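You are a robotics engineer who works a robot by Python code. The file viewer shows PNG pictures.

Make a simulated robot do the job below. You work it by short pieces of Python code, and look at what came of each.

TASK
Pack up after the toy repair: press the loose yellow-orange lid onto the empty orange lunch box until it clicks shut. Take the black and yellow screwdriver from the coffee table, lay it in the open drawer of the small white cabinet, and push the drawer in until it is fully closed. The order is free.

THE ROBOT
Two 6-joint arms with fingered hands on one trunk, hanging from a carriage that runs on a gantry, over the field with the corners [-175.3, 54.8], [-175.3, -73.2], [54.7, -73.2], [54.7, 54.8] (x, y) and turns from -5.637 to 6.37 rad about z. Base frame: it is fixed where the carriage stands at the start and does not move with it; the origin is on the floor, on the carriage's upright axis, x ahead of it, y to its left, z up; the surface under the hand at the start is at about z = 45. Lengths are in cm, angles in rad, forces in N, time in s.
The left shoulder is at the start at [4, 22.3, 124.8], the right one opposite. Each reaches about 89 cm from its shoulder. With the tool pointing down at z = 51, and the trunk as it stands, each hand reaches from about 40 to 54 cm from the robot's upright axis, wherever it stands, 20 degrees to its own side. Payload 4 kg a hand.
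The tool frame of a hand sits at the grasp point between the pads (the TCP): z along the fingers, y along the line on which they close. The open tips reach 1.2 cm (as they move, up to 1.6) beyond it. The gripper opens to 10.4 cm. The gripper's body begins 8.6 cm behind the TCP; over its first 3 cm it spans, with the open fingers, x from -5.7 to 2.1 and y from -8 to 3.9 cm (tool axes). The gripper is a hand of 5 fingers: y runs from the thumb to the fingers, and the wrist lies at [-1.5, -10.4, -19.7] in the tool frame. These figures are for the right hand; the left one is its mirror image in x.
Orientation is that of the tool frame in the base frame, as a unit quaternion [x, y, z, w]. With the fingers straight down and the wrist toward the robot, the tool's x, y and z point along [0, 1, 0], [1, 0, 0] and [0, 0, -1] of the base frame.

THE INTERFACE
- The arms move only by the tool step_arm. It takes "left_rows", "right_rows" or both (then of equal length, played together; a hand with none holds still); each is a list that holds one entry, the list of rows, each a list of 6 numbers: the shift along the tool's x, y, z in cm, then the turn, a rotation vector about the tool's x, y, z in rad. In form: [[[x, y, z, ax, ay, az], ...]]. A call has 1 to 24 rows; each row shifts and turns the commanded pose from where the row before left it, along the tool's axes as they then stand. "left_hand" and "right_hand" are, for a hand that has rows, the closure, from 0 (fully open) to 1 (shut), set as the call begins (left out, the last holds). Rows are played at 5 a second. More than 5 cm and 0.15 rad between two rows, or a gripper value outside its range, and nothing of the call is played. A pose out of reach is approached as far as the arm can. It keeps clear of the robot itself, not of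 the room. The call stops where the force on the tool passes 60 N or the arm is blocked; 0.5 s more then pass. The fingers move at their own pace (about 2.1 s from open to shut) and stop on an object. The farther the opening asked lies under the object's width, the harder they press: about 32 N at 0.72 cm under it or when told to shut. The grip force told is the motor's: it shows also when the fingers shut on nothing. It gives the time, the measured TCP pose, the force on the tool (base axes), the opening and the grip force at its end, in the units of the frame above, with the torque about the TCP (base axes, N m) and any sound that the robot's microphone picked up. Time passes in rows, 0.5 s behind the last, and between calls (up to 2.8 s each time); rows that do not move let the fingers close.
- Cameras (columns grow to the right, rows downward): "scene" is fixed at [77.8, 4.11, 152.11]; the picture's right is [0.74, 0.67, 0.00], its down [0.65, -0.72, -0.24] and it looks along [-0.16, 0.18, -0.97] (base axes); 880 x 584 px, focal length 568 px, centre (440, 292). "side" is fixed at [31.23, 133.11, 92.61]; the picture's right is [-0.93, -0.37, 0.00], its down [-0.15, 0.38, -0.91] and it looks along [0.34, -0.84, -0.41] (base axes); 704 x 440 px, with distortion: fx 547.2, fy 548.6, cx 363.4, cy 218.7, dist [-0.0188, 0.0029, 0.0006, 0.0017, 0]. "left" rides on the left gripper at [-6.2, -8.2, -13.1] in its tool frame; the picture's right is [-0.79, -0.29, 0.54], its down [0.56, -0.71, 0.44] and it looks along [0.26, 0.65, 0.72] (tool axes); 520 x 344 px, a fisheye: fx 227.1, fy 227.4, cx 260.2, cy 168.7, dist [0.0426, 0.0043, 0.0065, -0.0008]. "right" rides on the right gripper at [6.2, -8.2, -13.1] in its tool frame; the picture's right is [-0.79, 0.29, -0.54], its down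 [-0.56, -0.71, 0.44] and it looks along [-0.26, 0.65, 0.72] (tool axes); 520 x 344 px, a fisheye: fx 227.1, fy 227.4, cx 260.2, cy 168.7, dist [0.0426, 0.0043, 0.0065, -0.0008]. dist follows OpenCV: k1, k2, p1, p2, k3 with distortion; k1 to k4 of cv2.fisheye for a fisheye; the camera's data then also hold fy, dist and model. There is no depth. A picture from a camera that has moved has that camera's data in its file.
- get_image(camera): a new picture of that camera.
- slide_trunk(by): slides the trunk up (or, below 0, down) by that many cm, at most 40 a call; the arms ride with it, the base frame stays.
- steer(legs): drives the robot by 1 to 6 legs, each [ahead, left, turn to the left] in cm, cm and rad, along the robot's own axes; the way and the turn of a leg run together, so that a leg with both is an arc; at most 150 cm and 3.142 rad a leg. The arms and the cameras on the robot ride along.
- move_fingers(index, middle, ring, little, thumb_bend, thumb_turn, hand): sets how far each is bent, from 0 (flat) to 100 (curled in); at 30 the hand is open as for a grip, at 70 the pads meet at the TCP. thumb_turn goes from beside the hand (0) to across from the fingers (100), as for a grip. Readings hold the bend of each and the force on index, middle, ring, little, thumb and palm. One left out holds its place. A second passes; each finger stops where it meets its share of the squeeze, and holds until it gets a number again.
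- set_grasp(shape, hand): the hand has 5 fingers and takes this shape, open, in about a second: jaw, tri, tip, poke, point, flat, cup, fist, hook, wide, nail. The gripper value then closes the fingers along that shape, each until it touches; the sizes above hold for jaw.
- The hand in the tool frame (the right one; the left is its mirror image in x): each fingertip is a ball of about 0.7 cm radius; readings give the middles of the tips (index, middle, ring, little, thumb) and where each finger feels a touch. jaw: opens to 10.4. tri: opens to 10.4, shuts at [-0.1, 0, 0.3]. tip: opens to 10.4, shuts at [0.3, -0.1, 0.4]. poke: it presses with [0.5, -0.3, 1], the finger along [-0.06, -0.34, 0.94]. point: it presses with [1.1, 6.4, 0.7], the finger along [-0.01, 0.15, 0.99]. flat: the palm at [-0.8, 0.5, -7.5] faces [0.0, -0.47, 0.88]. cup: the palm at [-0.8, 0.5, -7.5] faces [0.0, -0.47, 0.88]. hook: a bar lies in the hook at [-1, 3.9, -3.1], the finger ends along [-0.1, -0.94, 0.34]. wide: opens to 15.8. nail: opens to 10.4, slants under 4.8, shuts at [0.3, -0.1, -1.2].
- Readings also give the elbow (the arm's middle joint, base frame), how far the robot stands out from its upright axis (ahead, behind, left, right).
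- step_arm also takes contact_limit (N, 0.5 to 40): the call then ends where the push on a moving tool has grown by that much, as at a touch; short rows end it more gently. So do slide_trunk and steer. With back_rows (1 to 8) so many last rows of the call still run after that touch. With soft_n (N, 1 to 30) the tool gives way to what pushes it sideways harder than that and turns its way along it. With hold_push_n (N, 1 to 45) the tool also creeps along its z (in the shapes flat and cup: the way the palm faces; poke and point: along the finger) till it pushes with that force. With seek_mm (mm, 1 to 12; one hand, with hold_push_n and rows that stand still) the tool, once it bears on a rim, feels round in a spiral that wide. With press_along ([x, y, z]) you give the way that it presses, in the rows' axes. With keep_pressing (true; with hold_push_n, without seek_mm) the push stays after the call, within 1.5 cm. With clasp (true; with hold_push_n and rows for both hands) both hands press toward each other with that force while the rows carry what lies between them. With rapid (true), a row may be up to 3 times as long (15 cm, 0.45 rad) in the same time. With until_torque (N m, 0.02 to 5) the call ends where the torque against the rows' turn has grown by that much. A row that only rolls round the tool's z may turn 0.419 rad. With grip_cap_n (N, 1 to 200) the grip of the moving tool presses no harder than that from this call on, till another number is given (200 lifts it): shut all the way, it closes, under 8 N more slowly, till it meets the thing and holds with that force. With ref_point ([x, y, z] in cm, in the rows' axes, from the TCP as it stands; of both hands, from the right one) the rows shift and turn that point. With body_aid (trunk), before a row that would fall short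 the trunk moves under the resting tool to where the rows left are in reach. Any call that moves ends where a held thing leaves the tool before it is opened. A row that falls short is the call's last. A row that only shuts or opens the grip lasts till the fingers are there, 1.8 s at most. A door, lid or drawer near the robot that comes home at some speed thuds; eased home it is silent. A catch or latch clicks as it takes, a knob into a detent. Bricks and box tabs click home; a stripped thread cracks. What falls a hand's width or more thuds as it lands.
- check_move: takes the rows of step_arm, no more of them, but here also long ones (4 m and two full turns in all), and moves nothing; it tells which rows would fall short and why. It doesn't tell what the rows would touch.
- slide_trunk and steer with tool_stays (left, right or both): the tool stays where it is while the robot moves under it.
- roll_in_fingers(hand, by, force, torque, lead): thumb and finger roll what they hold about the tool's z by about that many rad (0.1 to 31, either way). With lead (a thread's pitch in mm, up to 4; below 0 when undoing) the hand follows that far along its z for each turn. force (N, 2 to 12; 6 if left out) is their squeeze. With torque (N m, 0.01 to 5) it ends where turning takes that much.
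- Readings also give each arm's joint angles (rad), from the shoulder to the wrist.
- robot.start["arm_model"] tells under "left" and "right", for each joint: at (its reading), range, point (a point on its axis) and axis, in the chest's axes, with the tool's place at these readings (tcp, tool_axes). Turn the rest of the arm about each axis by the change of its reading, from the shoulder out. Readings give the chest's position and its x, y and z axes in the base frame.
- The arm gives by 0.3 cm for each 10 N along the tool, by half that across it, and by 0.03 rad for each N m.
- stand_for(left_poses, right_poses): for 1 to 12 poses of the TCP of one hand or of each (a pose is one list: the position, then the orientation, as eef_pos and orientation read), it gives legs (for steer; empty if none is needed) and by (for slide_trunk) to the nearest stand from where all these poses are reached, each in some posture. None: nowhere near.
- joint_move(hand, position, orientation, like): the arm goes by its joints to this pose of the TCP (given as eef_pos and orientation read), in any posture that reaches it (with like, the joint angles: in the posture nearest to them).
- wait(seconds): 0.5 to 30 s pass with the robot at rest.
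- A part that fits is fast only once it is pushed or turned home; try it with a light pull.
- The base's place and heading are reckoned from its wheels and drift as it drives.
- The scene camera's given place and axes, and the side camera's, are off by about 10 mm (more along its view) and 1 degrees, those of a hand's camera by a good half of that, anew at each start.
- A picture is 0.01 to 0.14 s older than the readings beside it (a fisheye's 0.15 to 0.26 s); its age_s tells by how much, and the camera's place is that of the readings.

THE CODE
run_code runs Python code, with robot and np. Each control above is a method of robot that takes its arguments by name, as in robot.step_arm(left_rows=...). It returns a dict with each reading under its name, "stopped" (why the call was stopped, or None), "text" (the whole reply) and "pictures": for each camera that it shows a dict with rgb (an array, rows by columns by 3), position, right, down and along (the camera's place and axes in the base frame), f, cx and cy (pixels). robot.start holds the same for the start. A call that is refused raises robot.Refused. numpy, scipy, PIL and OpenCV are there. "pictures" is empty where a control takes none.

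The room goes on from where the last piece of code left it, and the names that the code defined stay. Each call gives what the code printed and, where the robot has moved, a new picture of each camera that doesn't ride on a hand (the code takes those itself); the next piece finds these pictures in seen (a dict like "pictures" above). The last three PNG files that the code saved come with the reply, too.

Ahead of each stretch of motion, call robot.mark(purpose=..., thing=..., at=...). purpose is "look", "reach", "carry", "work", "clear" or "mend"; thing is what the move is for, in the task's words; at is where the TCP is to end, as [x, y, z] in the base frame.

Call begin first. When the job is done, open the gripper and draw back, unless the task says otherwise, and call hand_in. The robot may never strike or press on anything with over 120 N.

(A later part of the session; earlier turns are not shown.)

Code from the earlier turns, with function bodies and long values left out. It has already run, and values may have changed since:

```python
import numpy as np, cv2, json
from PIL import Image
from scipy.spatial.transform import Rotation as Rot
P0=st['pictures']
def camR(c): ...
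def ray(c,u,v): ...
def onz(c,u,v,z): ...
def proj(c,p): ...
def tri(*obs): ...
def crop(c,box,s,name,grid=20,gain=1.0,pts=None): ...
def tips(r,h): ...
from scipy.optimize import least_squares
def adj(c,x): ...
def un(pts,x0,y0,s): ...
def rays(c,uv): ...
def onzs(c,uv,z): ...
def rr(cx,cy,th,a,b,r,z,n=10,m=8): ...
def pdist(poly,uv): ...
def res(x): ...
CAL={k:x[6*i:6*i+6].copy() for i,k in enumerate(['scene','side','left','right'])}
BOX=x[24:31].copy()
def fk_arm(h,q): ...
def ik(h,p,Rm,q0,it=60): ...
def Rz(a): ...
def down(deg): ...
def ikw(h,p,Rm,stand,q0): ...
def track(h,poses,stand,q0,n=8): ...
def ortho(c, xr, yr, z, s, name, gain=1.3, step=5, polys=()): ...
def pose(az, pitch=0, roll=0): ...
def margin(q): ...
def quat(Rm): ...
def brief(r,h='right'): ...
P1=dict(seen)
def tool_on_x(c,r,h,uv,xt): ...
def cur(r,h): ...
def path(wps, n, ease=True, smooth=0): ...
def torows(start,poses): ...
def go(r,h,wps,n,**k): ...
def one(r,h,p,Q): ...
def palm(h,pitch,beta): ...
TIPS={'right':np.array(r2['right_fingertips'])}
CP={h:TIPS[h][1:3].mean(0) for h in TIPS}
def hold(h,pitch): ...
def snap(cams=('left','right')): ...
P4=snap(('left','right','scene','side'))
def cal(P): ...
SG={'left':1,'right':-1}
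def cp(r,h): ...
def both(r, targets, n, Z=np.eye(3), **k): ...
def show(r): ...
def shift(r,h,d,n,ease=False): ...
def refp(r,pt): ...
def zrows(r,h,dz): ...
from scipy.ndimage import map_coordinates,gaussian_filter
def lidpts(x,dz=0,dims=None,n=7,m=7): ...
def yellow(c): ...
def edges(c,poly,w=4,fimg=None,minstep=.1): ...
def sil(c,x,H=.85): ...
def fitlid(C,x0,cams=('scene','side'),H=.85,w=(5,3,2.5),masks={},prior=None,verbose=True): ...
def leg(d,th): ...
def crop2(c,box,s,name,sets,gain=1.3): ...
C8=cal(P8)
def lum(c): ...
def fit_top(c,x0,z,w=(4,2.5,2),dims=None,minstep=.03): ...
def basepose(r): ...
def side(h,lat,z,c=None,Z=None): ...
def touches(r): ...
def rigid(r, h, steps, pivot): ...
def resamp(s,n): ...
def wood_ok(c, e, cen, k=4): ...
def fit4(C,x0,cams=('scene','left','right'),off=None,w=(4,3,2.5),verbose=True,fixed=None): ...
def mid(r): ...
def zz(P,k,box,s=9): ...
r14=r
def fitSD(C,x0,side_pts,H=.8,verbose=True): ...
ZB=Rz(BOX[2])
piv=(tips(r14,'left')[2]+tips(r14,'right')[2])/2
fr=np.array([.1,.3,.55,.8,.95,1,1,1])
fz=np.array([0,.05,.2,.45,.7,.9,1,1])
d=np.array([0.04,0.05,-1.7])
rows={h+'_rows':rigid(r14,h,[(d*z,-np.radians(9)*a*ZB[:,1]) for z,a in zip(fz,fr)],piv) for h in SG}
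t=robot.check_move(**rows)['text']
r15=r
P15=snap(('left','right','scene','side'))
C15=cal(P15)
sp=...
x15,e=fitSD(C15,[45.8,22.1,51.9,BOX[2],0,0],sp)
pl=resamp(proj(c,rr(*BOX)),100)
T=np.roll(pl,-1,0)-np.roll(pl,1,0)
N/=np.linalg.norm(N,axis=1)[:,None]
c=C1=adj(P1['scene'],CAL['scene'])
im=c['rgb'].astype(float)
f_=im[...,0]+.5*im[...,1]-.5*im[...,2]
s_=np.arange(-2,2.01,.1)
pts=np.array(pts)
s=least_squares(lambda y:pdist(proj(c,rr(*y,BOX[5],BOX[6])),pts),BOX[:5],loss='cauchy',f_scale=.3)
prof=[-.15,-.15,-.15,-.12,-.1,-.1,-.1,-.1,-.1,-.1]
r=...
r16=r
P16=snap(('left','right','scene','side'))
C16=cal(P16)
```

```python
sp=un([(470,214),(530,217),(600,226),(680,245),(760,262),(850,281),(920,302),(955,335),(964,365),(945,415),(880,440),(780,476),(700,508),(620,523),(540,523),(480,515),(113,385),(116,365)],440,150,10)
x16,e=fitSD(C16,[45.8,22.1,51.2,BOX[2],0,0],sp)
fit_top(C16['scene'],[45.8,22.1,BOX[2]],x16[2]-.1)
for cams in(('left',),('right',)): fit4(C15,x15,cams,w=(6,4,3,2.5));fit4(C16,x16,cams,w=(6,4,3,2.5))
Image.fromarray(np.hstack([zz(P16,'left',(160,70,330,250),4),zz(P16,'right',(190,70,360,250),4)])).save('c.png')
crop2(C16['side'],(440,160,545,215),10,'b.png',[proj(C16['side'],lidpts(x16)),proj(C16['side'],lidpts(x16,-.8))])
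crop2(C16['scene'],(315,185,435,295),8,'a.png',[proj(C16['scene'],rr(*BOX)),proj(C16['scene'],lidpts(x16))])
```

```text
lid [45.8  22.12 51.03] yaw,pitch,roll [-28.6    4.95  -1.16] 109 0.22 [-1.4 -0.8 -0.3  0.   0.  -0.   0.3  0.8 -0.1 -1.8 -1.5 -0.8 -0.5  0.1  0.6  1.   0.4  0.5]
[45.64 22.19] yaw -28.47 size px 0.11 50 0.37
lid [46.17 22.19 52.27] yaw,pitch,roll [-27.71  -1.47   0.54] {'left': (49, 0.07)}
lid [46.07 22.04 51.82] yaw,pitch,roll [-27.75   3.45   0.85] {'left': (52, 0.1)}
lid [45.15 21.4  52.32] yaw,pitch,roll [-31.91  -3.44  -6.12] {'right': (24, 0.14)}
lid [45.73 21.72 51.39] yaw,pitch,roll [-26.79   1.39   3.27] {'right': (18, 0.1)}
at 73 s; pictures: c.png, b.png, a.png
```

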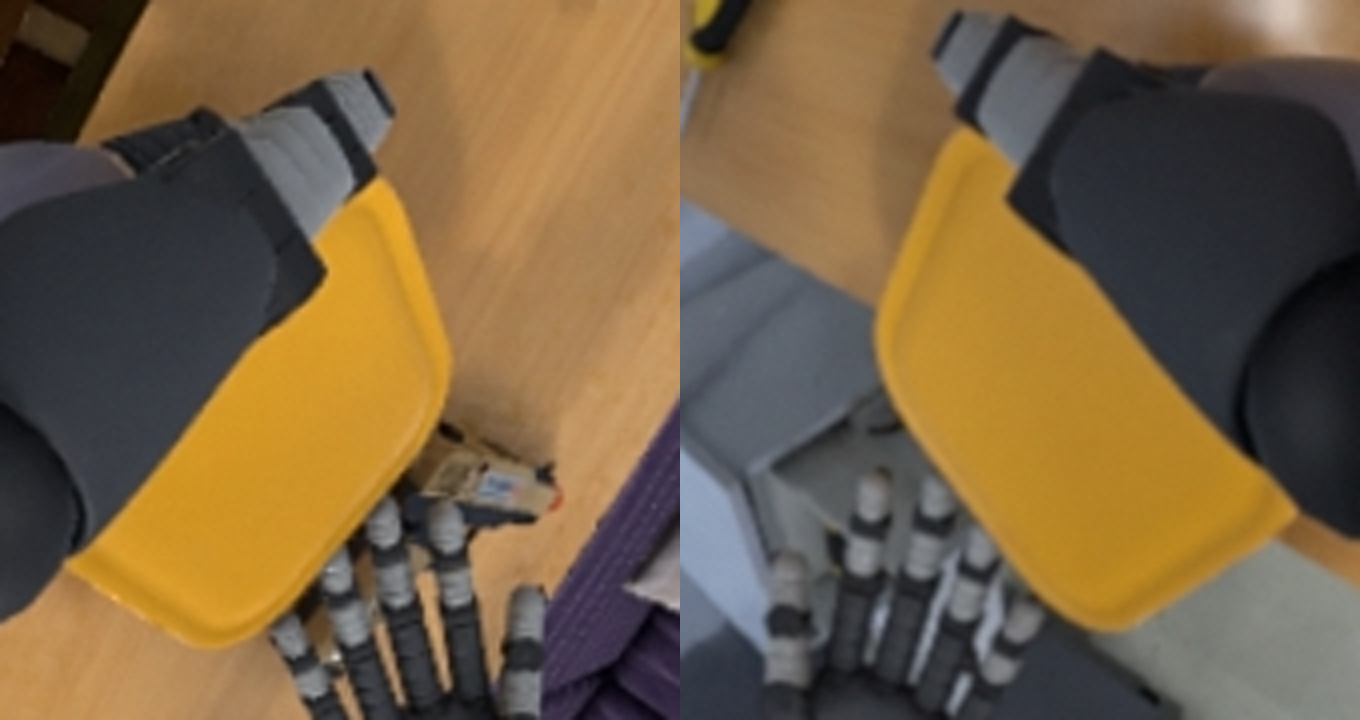

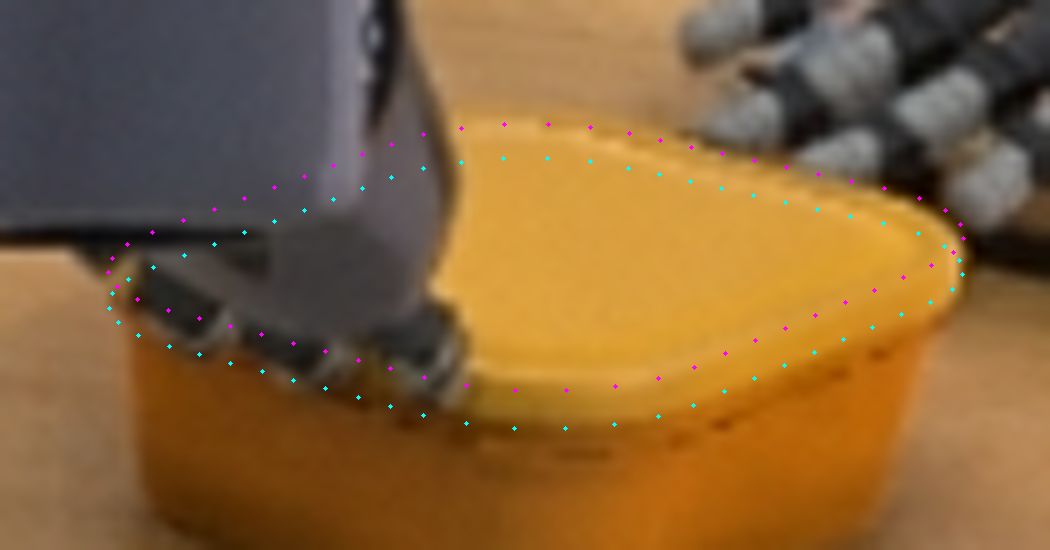

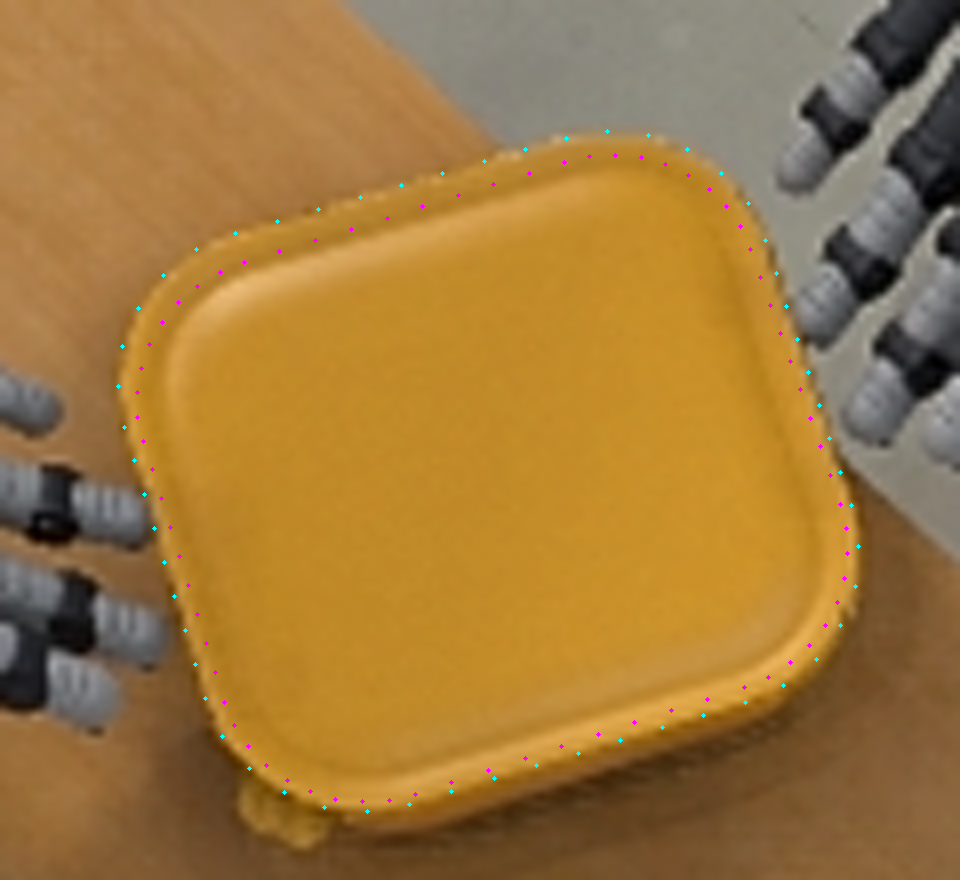

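```python
robot.mark(purpose='work',thing='yellow-orange lid on the orange lunch box',at=[44,19.5,61])
BC=np.array([45.93,22.1,0])
for h in TIPS: TIPS[h]=np.array([[1.49,9.56,-2.39],[-1.03,10.55,-1.87],[-3.49,9.68,-2.35],[-5.86,7.66,-3.66],[4.07,5.69,-4.68]])*[-SG[h],1,1];CP[h]=TIPS[h][1:3].mean(0)
HQ={h:hold(h,88) for h in TIPS}
def cprows(r,h,wps,n,**k):
    # waypoints given for the contact point
    p,Q=cur(r,h);P_=path([(p+Q@CP[h],Q)]+wps,n,**k);return torows((p,Q),[(a-B@CP[h],B) for a,B in P_])
rows={}
for h in SG:
    p,Q=cur(r16,h);c0=p+Q@CP[h];o=SG[h]*ZB[:,1]
    Qm=Rot.from_rotvec(.3*Rot.from_matrix(ZB@HQ[h]@Q.T).as_rotvec()).as_matrix()@Q
    rows[h+'_rows']=cprows(r16,h,[(c0+1.2*o+[0,0,-.1],Q),(c0+1.2*o+[0,0,2.4],Qm),(side(h,5.5,53.6,BC,ZB),ZB@HQ[h])],14,smooth=.7)
t=robot.check_move(**rows)['text'];print(t);assert 'short' not in t
r=robot.step_arm(**rows);show(r);r17=r
P17=snap(('left','right','scene','side'));C17=cal(P17)
crop(C17['scene'],(305,180,445,305),7,'a.png',grid=10,gain=1.3)
crop(C17['side'],(440,150,545,230),10,'b.png',grid=10,gain=1.3,pts=proj(C17['side'],rr(*BOX)))
```

```text
every row is in reach
left fingertips at the last pose, as now bent (base frame): [[51.6, 25.8, 55.6], [49.6, 26.1, 53.7], [47.1, 27.1, 53.9], [44.5, 29.0, 55.2], [53.3, 27.6, 60.2]]
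right fingertips at the last pose, as now bent (base frame): [[46.1, 15.3, 55.7], [44.8, 16.9, 53.9], [42.5, 18.4, 54.2], [39.2, 18.9, 55.1], [45.6, 12.8, 60.3]]
stopped None t 76.3 {}
left tips [[49.49, 26.09, 53.72], [47.05, 27.27, 53.81]] F [-0.3, 0.0, -0.3] ff [0.1, 0.0, 0.1, 0.1, 0.0, 0.0] loc [[1.02, 10.7, -2.01], [3.52, 9.73, -2.41]]
right tips [[44.72, 16.91, 53.93], [42.28, 18.14, 53.87]] F [0.0, 0.1, 0.4] ff [0.0, 0.0, 0.1, 0.0, 0.0, 0.0] loc [[-0.98, 10.55, -1.88], [-3.53, 9.71, -2.41]]
at 76 s; pictures: scene, side, a.png, b.png
```

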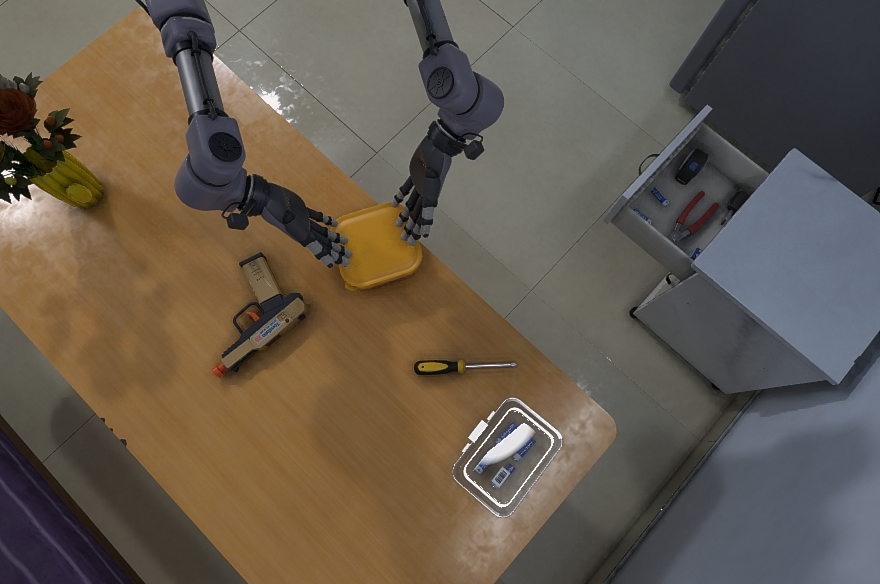

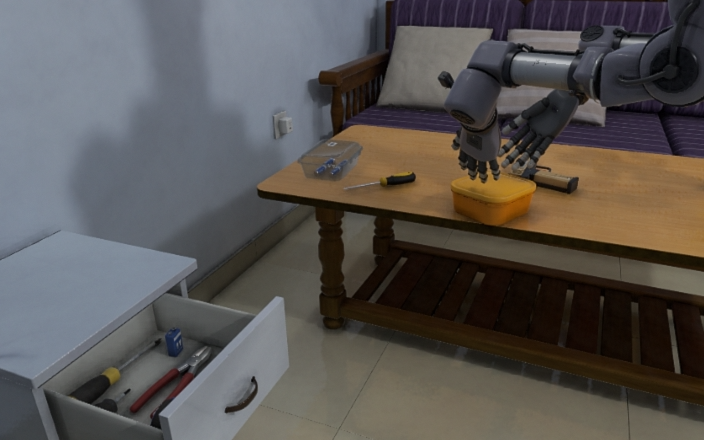

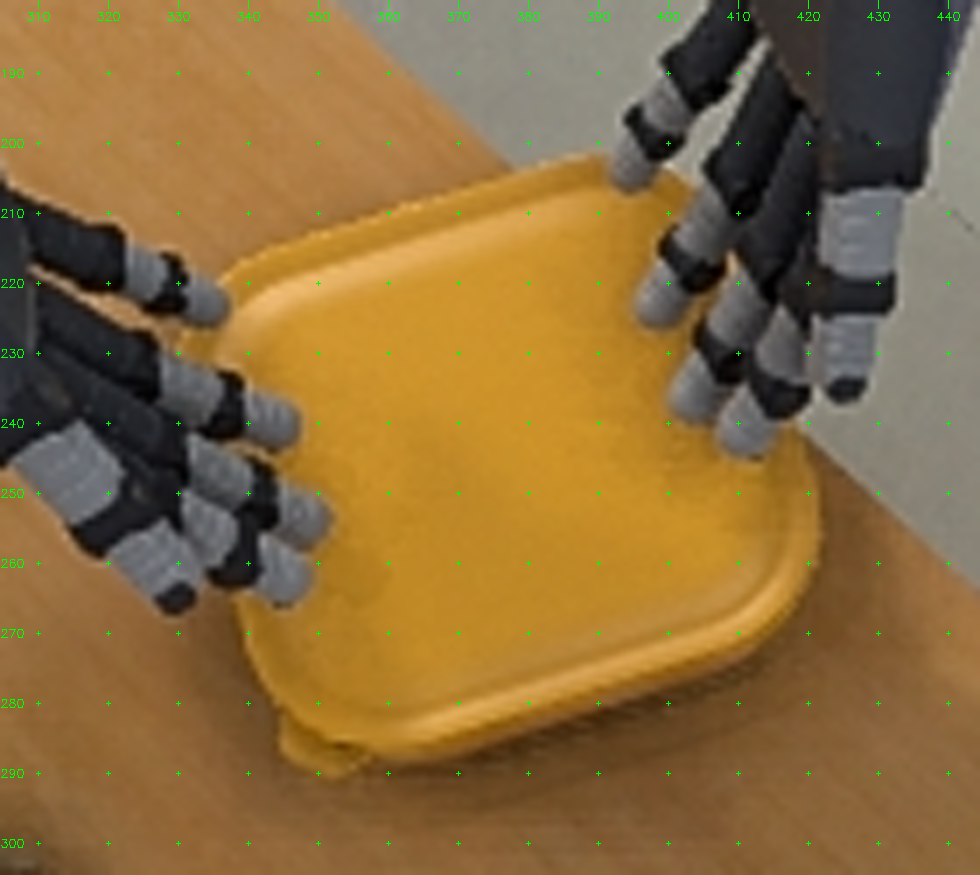

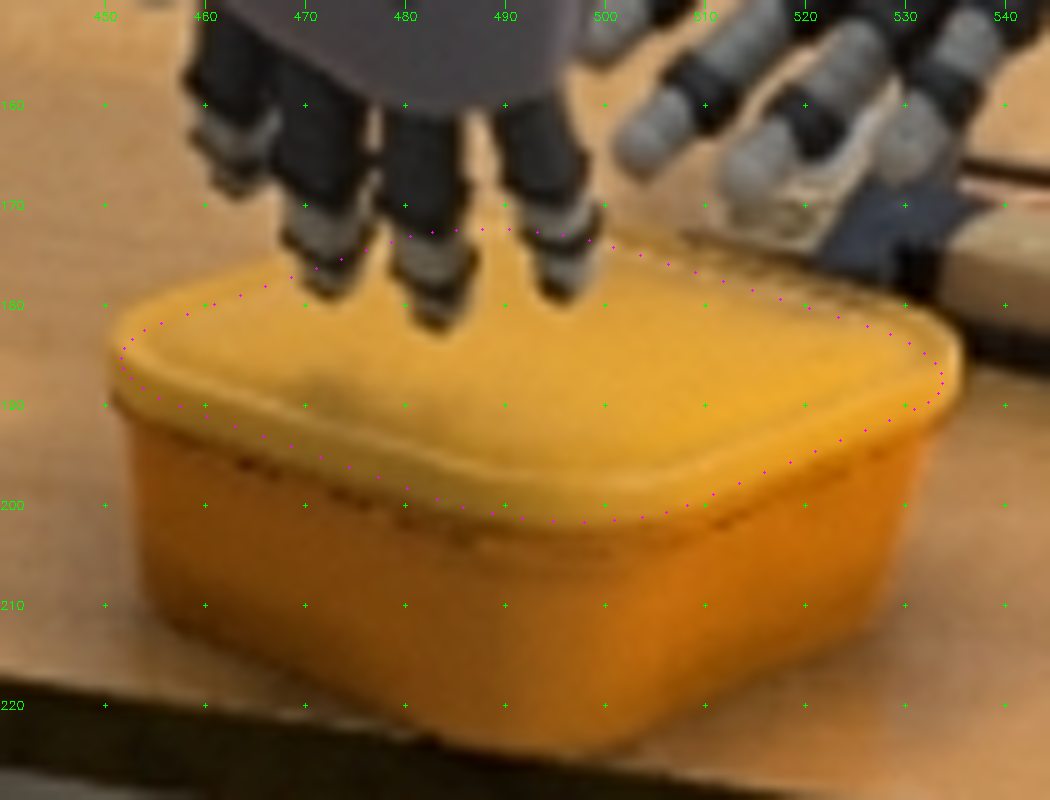

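```python
sp=un([(110,345),(130,305),(180,278),(260,250),(620,240),(700,254),(800,278),(900,298),(950,325),(963,360),(945,412),(880,440),(780,478),(700,510),(620,526),(540,524),(450,510),(350,486),(250,456),(170,430),(118,395)],440,150,10)
x17,e=fitSD(C17,[45.8,22.1,51.2,BOX[2],0,0],sp)
for cams in(('left',),('right',)): fit4(C17,x17,cams,w=(6,4,3,2.5))
crop2(C17['side'],(440,160,545,215),10,'b.png',[proj(C17['side'],lidpts(x17)),proj(C17['side'],lidpts(x17,-.8))])
Image.fromarray(np.hstack([zz(P17,'left',(160,70,330,250),4),zz(P17,'right',(190,70,360,250),4)])).save('c.png')
```

```text
lid [45.81 22.05 51.06] yaw,pitch,roll [-28.2    3.8    0.38] 86 0.3 [-0.3 -2.3 -3.1 -3.2  0.4 -0.1 -0.  -0.5 -0.1 -0.1 -0.9 -0.9 -0.8 -0.8 -0.6 -0.1  0.2 -0.1 -0.   0.3  0.7]
lid [46.11 22.14 51.47] yaw,pitch,roll [-27.67   0.71  -0.1 ] {'left': (53, 0.12)}
lid [46.38 21.99 49.41] yaw,pitch,roll [-28.29  -0.81   7.17] {'right': (29, 0.21)}
at 76 s; pictures: b.png, c.png
```

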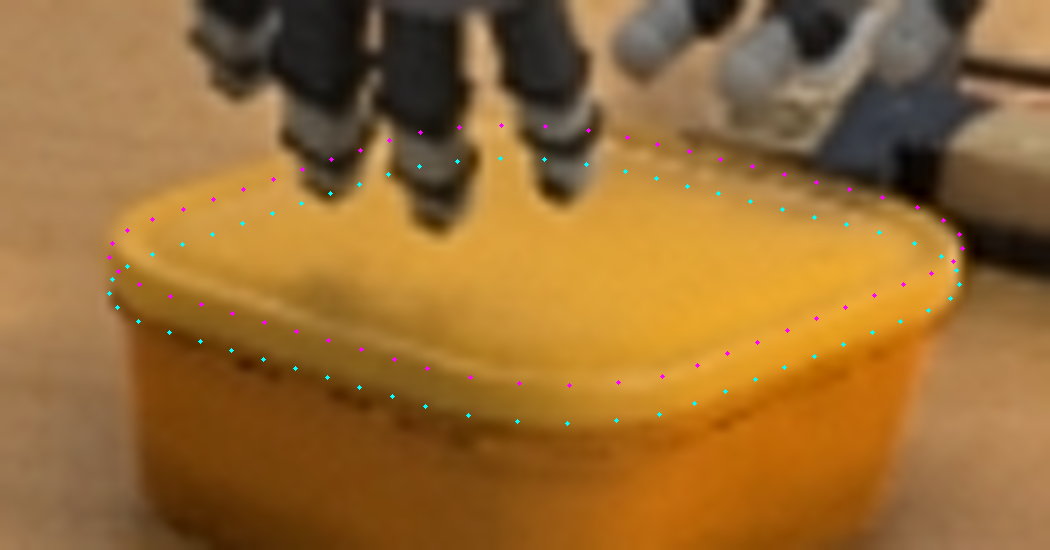

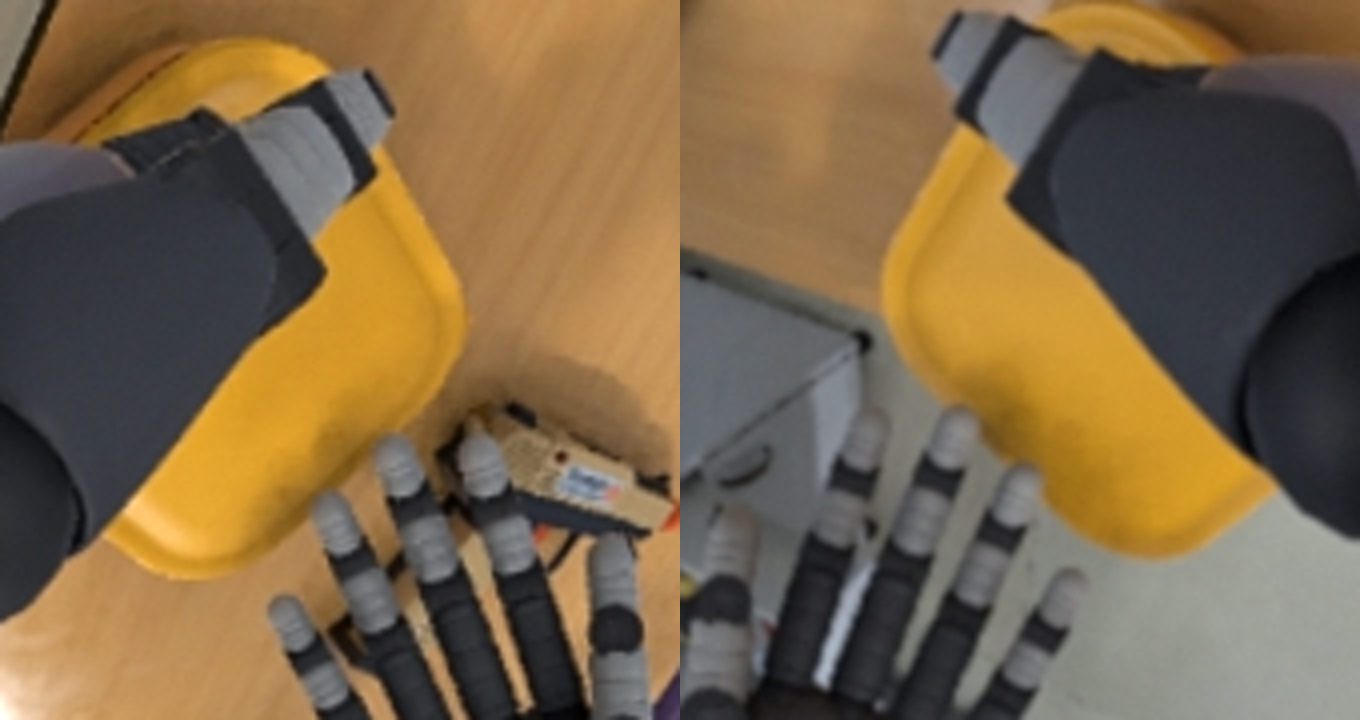

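```python
prof=[-.4,-.45,-.3]+[-.15]*14
pr=list(prof);pr[0]-=.15
r=robot.step_arm(left_rows=zrows(r17,'left',prof),right_rows=zrows(r17,'right',pr),contact_limit=20);show(r);r18=r
print([l for l in r['text'].split('\n') if not l.startswith(('left_','right_'))])
P18=snap(('left','right','scene','side'));C18=cal(P18)
crop(C18['scene'],(305,180,445,305),7,'a.png',grid=10,gain=1.3)
crop(C18['side'],(440,150,545,230),10,'b.png',grid=10,gain=1.3,pts=proj(C18['side'],rr(*BOX)))
```

```text
stopped stopped in row 14 (left hand): the force on the tool changed by as much as was asked; the commanded pose now lies on the row's line, as far along as the tool got t 79.6 {'left_touch': [None, [1.4, 11.4, -1.9], [3.99, 10.39, -2.17], None, None], 'right_touch': [None, [-1.34, 11.46, -1.86], [-3.96, 10.42, -2.22], None, None], 'stopped in row 14 (left hand)': "the force on the tool changed by as much as was asked; the commanded pose now lies on the row's line, as far along as the tool got"}
left tips [[50.02, 25.97, 52.1], [47.56, 27.17, 52.07]] F [-1.5, 0.8, 11.4] ff [0.0, 3.4, 8.2, 0.0, 0.1, 0.0] loc [[0.96, 10.6, -1.89], [3.51, 9.73, -2.32]]
right tips [[44.94, 16.53, 52.12], [42.65, 17.88, 52.05]] F [-0.3, 1.7, 9.8] ff [0.0, 3.6, 6.9, 0.1, 0.1, 0.0] loc [[-0.98, 10.55, -1.88], [-3.49, 9.74, -2.23]]
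['clock: 79.6', "left joints allow a turn about the tool's z of: [1.396, -1.222]", "right joints allow a turn about the tool's z of: [1.222, -1.396]", 'trunk travel left (down, up): [-34.4, 45.6]', 'robot x, y, heading: [5.02, 45.56, -0.517]', 'stands out: [53.0, 9.4, 28.6, 28.4]', 'chest position: [4.93, 45.28, 117.03]', 'chest axes: [[0.8696, -0.4938, 0.0004], [0.4938, 0.8696, 0.0001], [-0.0004, 0.0001, 1.0]]', "stopped in row 14 (left hand): the force on the tool changed by as much as was asked; the commanded pose now lies on the row's line, as far along as the tool got"]
at 80 s; pictures: scene, side, a.png, b.png
```

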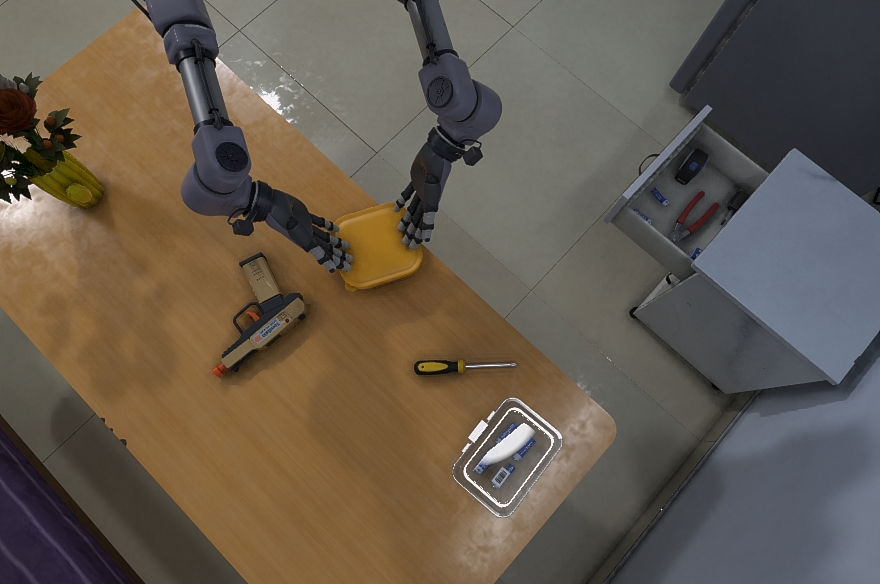

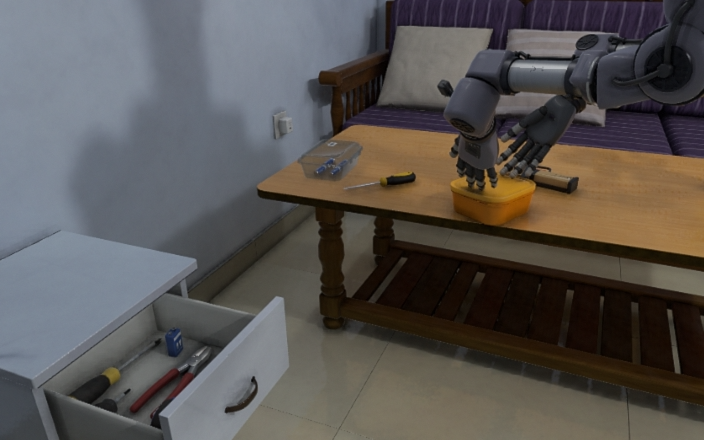

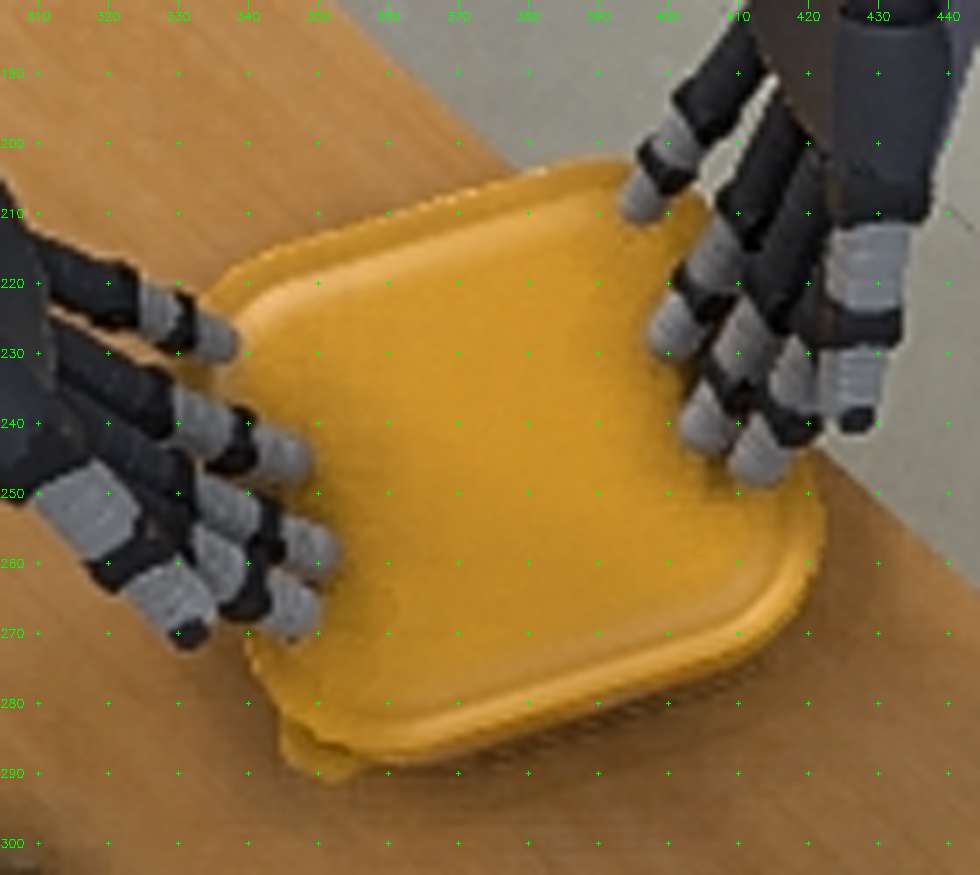

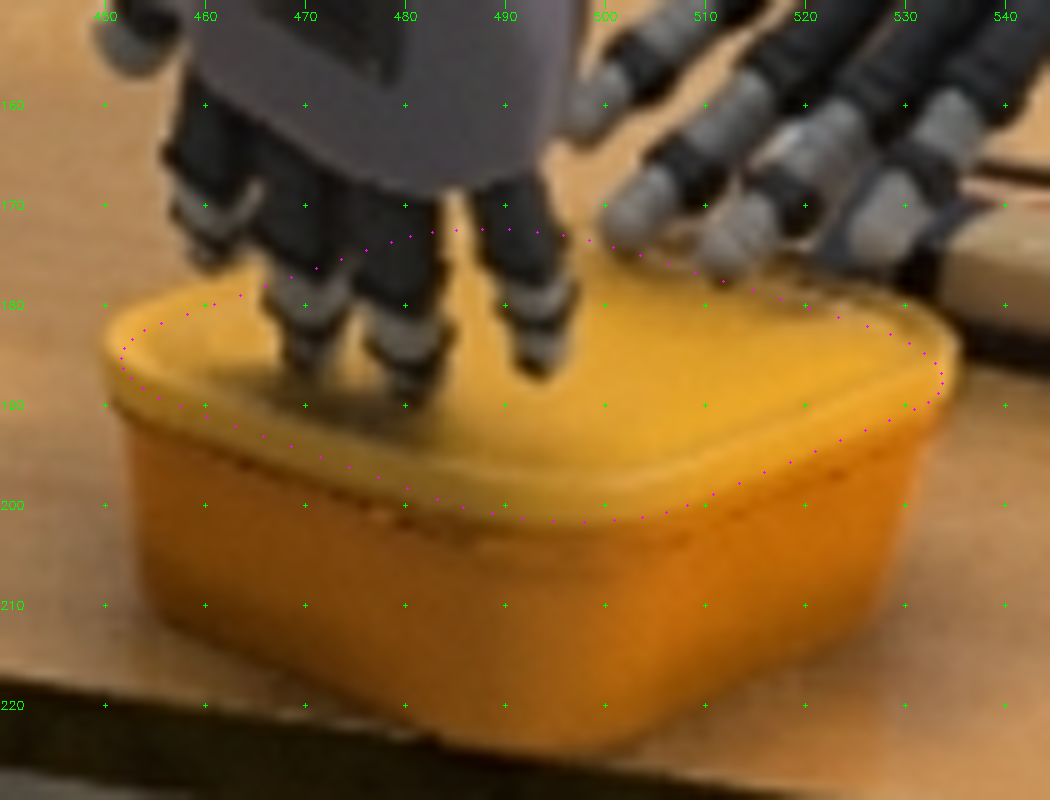

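```python
def fit_sil(c,x0,z,H=.8,w=(3,2.5,2)):
    x=np.array(x0,float);y_=yellow(c)
    for ww in w:
        pl=resamp(proj(c,lidpts([x[0],x[1],z,x[2],0,0])),140);e,_=edges(c,pl,ww,fimg=lum(c),minstep=.025);
        n=e-pl.mean(0);n/=np.linalg.norm(n,axis=1)[:,None];e=e[map_coordinates(y_,(e-3*n).T[::-1],order=1)>.55]
        g=lambda y:pdist(proj(c,lidpts([y[0],y[1],z-.1,y[2],0,0])),e)
        s=least_squares(g,x,loss='cauchy',f_scale=.3);x=s.x
    print(np.round(x[:2],2),round(np.degrees(x[2]),2),len(e),round(float(np.median(np.abs(s.fun))),2));return x,e
for CC in(C17,C18): xq,e=fit_sil(CC['scene'],[45.8,22.1,BOX[2]],51.35)
print('box',BOX[:2],np.degrees(BOX[2]))
crop2(C18['scene'],(315,185,435,295),8,'a.png',[e,proj(C18['scene'],lidpts([BOX[0],BOX[1],51.3,BOX[2],0,0]))])
Image.fromarray(np.vstack([zz(P1,'side',(440,165,545,230),8),zz(P18,'side',(440,165,545,230),8)])).save('b.png')
Image.fromarray(np.hstack([zz(P18,'left',(150,50,330,250),4),zz(P18,'right',(190,50,370,250),4)])).save('c.png')
```

```text
[45.71 22.  ] -27.43 44 0.19
[45.74 21.91] -28.06 43 0.17
box [45.816 22.121] -27.591313659808925
at 80 s; pictures: a.png, b.png, c.png
```

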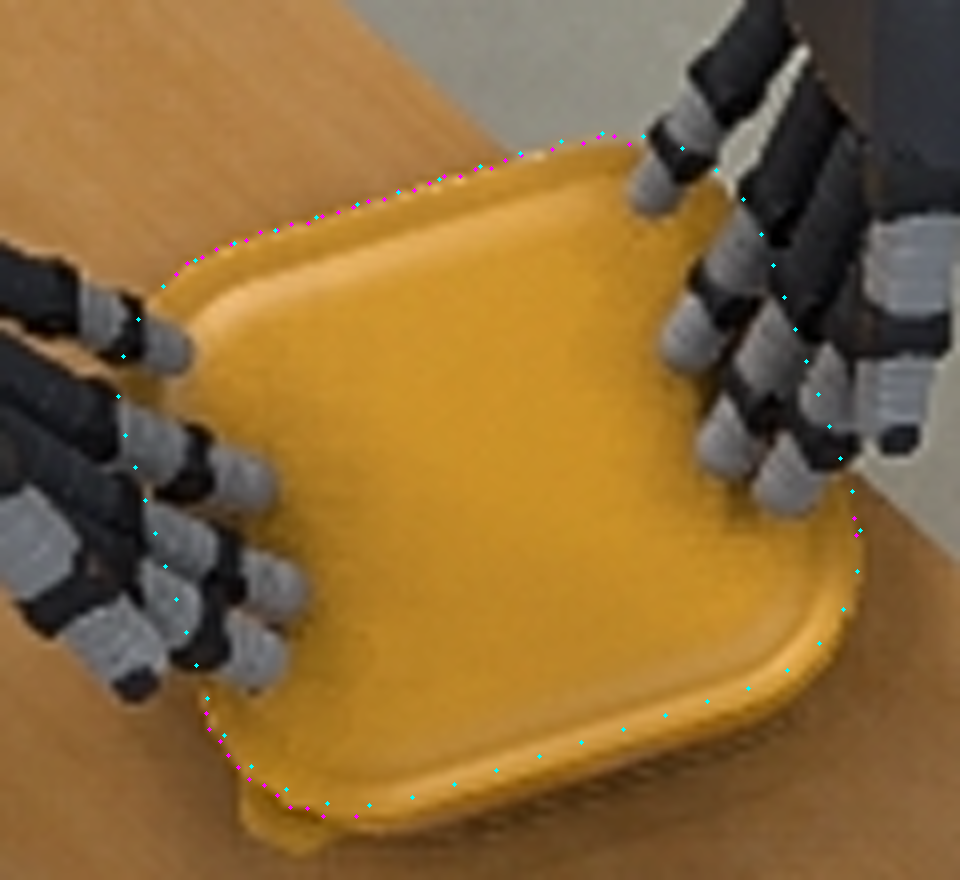

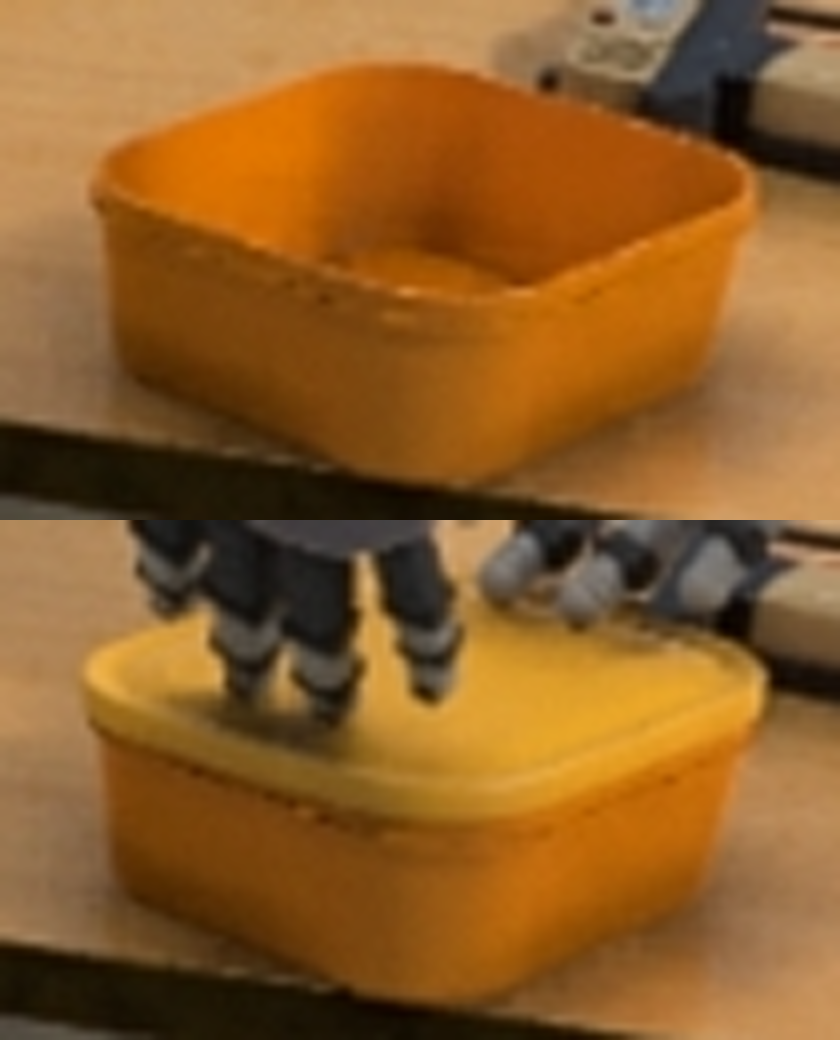

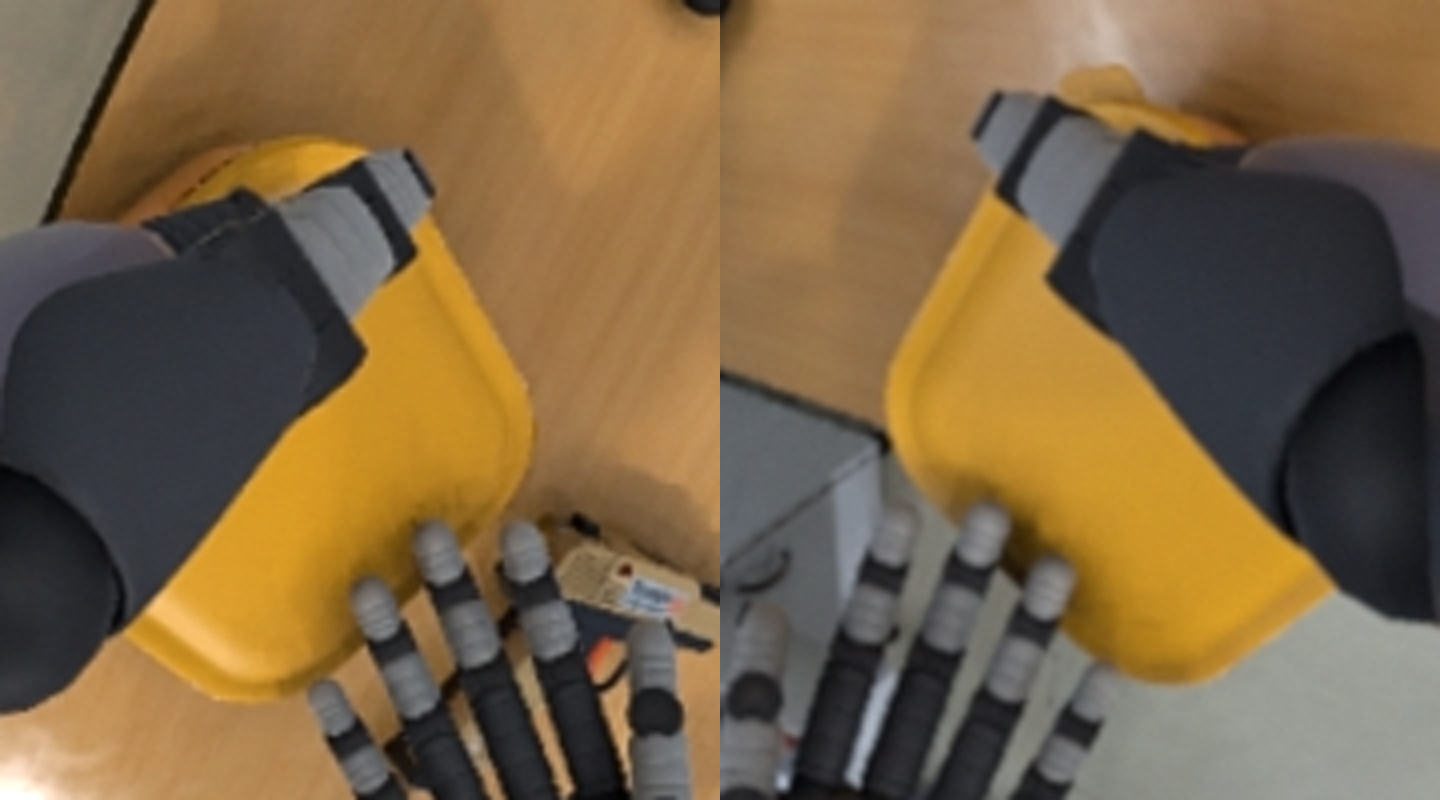

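```python
def wrows(r,h,ds):
    p,Q=cur(r,h);return [[[float(v) for v in np.r_[Q.T@np.array(d,float),0,0,0]] for d in ds]]
dd=np.array([0,0,-.2])-.03*ZB[:,0]
ds=[dd]*6+[[0,0,0]]*4
r=robot.step_arm(left_rows=wrows(r18,'left',ds),right_rows=wrows(r18,'right',ds),contact_limit=32);show(r);r19=r
print([l for l in r['text'].split('\n') if not l.startswith(('left_','right_'))])
P19=snap(('left','right','scene','side'));C19=cal(P19)
crop(C19['scene'],(305,180,445,305),7,'a.png',grid=10,gain=1.3)
crop(C19['side'],(440,150,545,230),10,'b.png',grid=10,gain=1.3,pts=proj(C19['side'],rr(*BOX)))
```

```text
stopped stopped in row 10 (left hand): the force on the tool changed by as much as was asked; the commanded pose now lies on the row's line, as far along as the tool got t 82.1 {'left_mean force': [-2.92, 9.04, 40.86], 'left_touch': [None, [1.43, 11.78, -2.43], [3.96, 10.69, -2.65], None, None], 'right_mean force': [-10.77, -1.68, 40.2], 'right_touch': [None, [-1.4, 11.7, -2.44], [-4.04, 10.71, -2.68], None, None], 'stopped in row 10 (left hand)': "the force on the tool changed by as much as was asked; the commanded pose now lies on the row's line, as far along as the tool got"}
left tips [[50.58, 26.6, 51.9], [48.16, 27.49, 52.0]] F [-6.5, -3.1, 20.7] ff [0.0, 9.7, 11.1, 0.0, 0.1, 0.1] loc [[1.07, 11.02, -2.52], [3.46, 10.07, -2.7]]
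right tips [[45.06, 15.84, 52.03], [42.61, 17.13, 52.1]] F [-0.4, 6.2, 20.5] ff [0.0, 4.9, 15.7, 0.1, 0.0, 0.1] loc [[-0.94, 10.89, -2.2], [-3.49, 9.95, -2.73]]
['clock: 82.1', "left joints allow a turn about the tool's z of: [1.571, -1.396]", "right joints allow a turn about the tool's z of: [1.222, -1.396]", 'trunk travel left (down, up): [-34.4, 45.6]', 'robot x, y, heading: [5.02, 45.56, -0.517]', 'stands out: [53.3, 9.4, 28.6, 28.6]', 'chest position: [4.93, 45.3, 117.06]', 'chest axes: [[0.8695, -0.4938, 0.0009], [0.4938, 0.8696, -0.0001], [-0.0007, 0.0005, 1.0]]', "stopped in row 10 (left hand): the force on the tool changed by as much as was asked; the commanded pose now lies on the row's line, as far along as the tool got"]
at 82 s; pictures: scene, side, a.png, b.png
```

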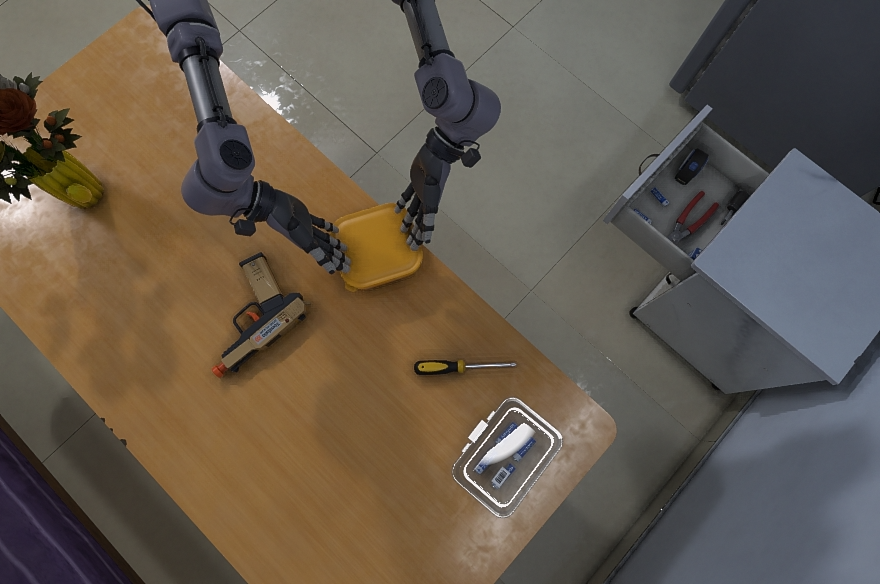

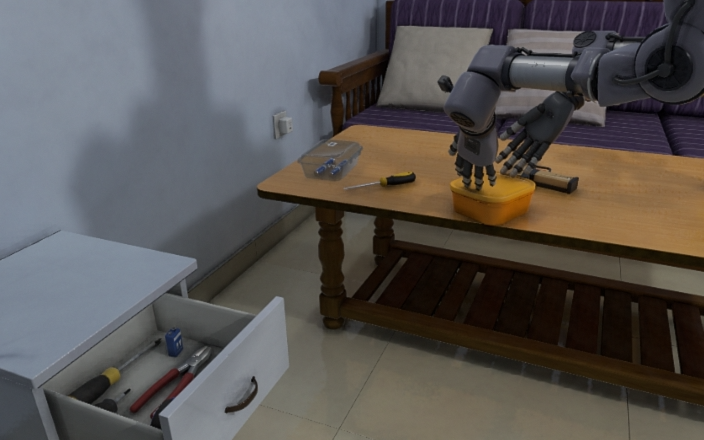

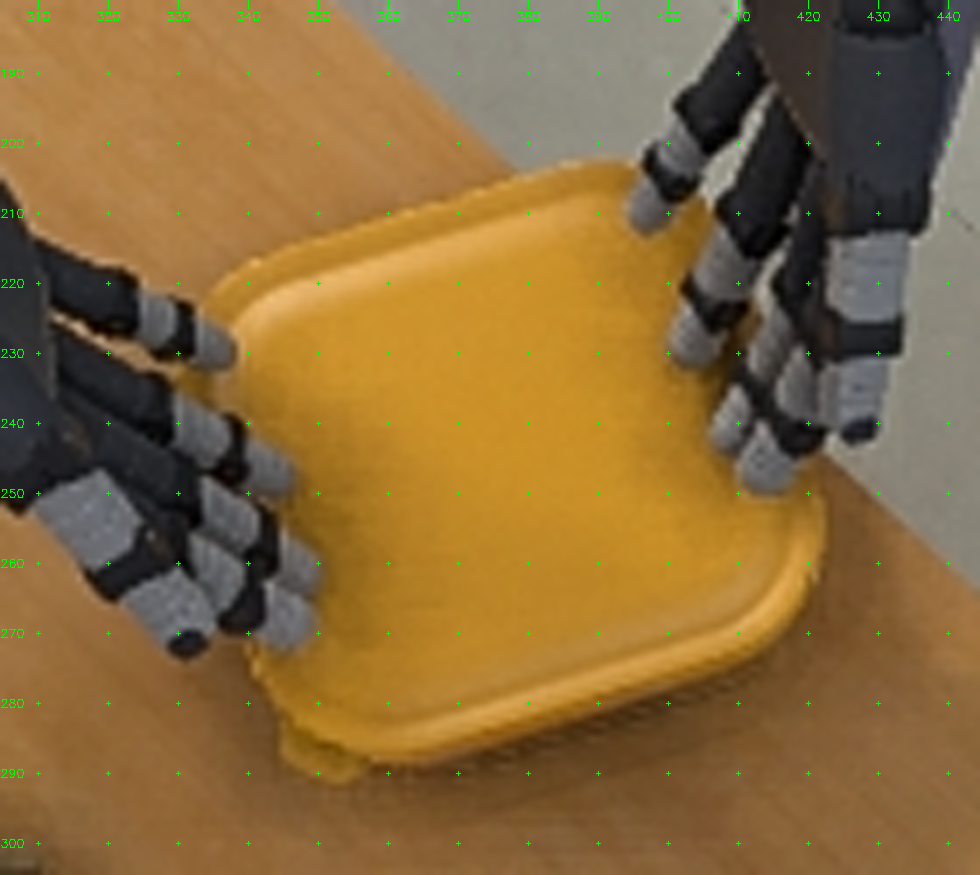

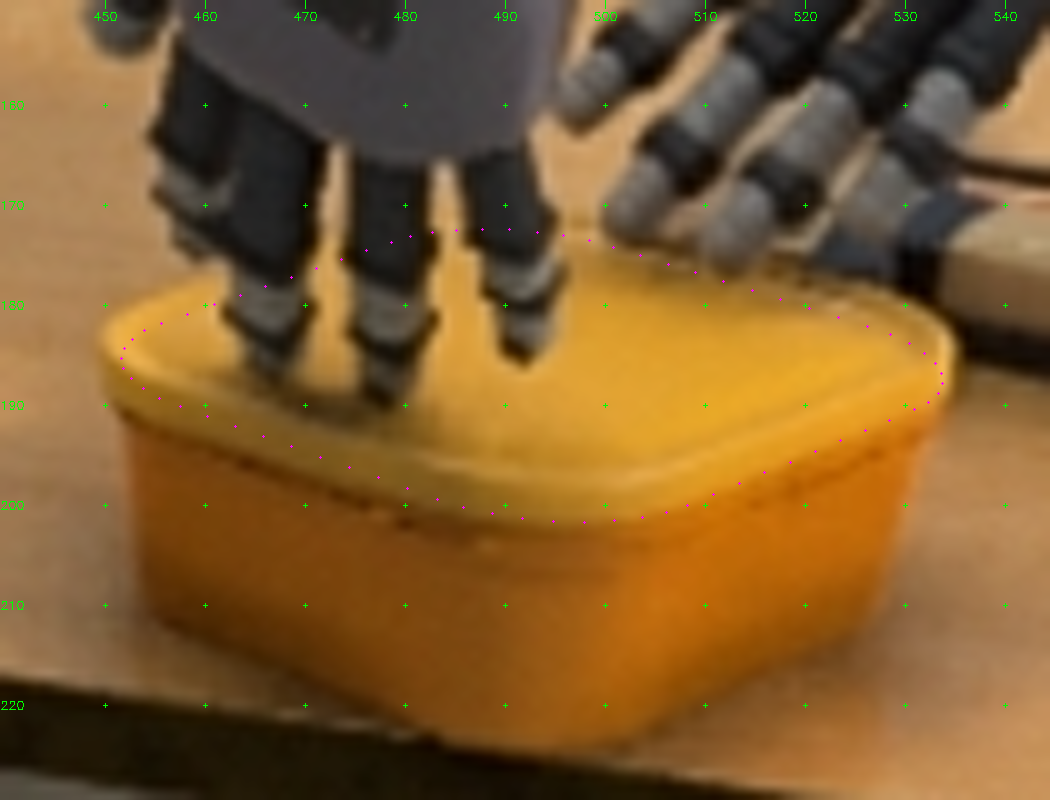

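```python
Image.fromarray(np.vstack([np.hstack([zz(a,'scene',(322,192,430,296),5) for a in row]) for row in((P15,P16),(P17,P19))])).save('a.png')
Image.fromarray(np.vstack([np.hstack([zz(a,'side',(444,165,540,228),7) for a in row]) for row in((P1,P16),(P17,P19))])).save('b.png')
Image.fromarray(np.vstack([zz(P0,'right',(0,195,90,344),6).transpose(1,0,2)[:, :894],zz(P4,'right',(225,255,374,330),6)])).save('c.png')
```

```text
at 82 s; pictures: a.png, b.png, c.png
```

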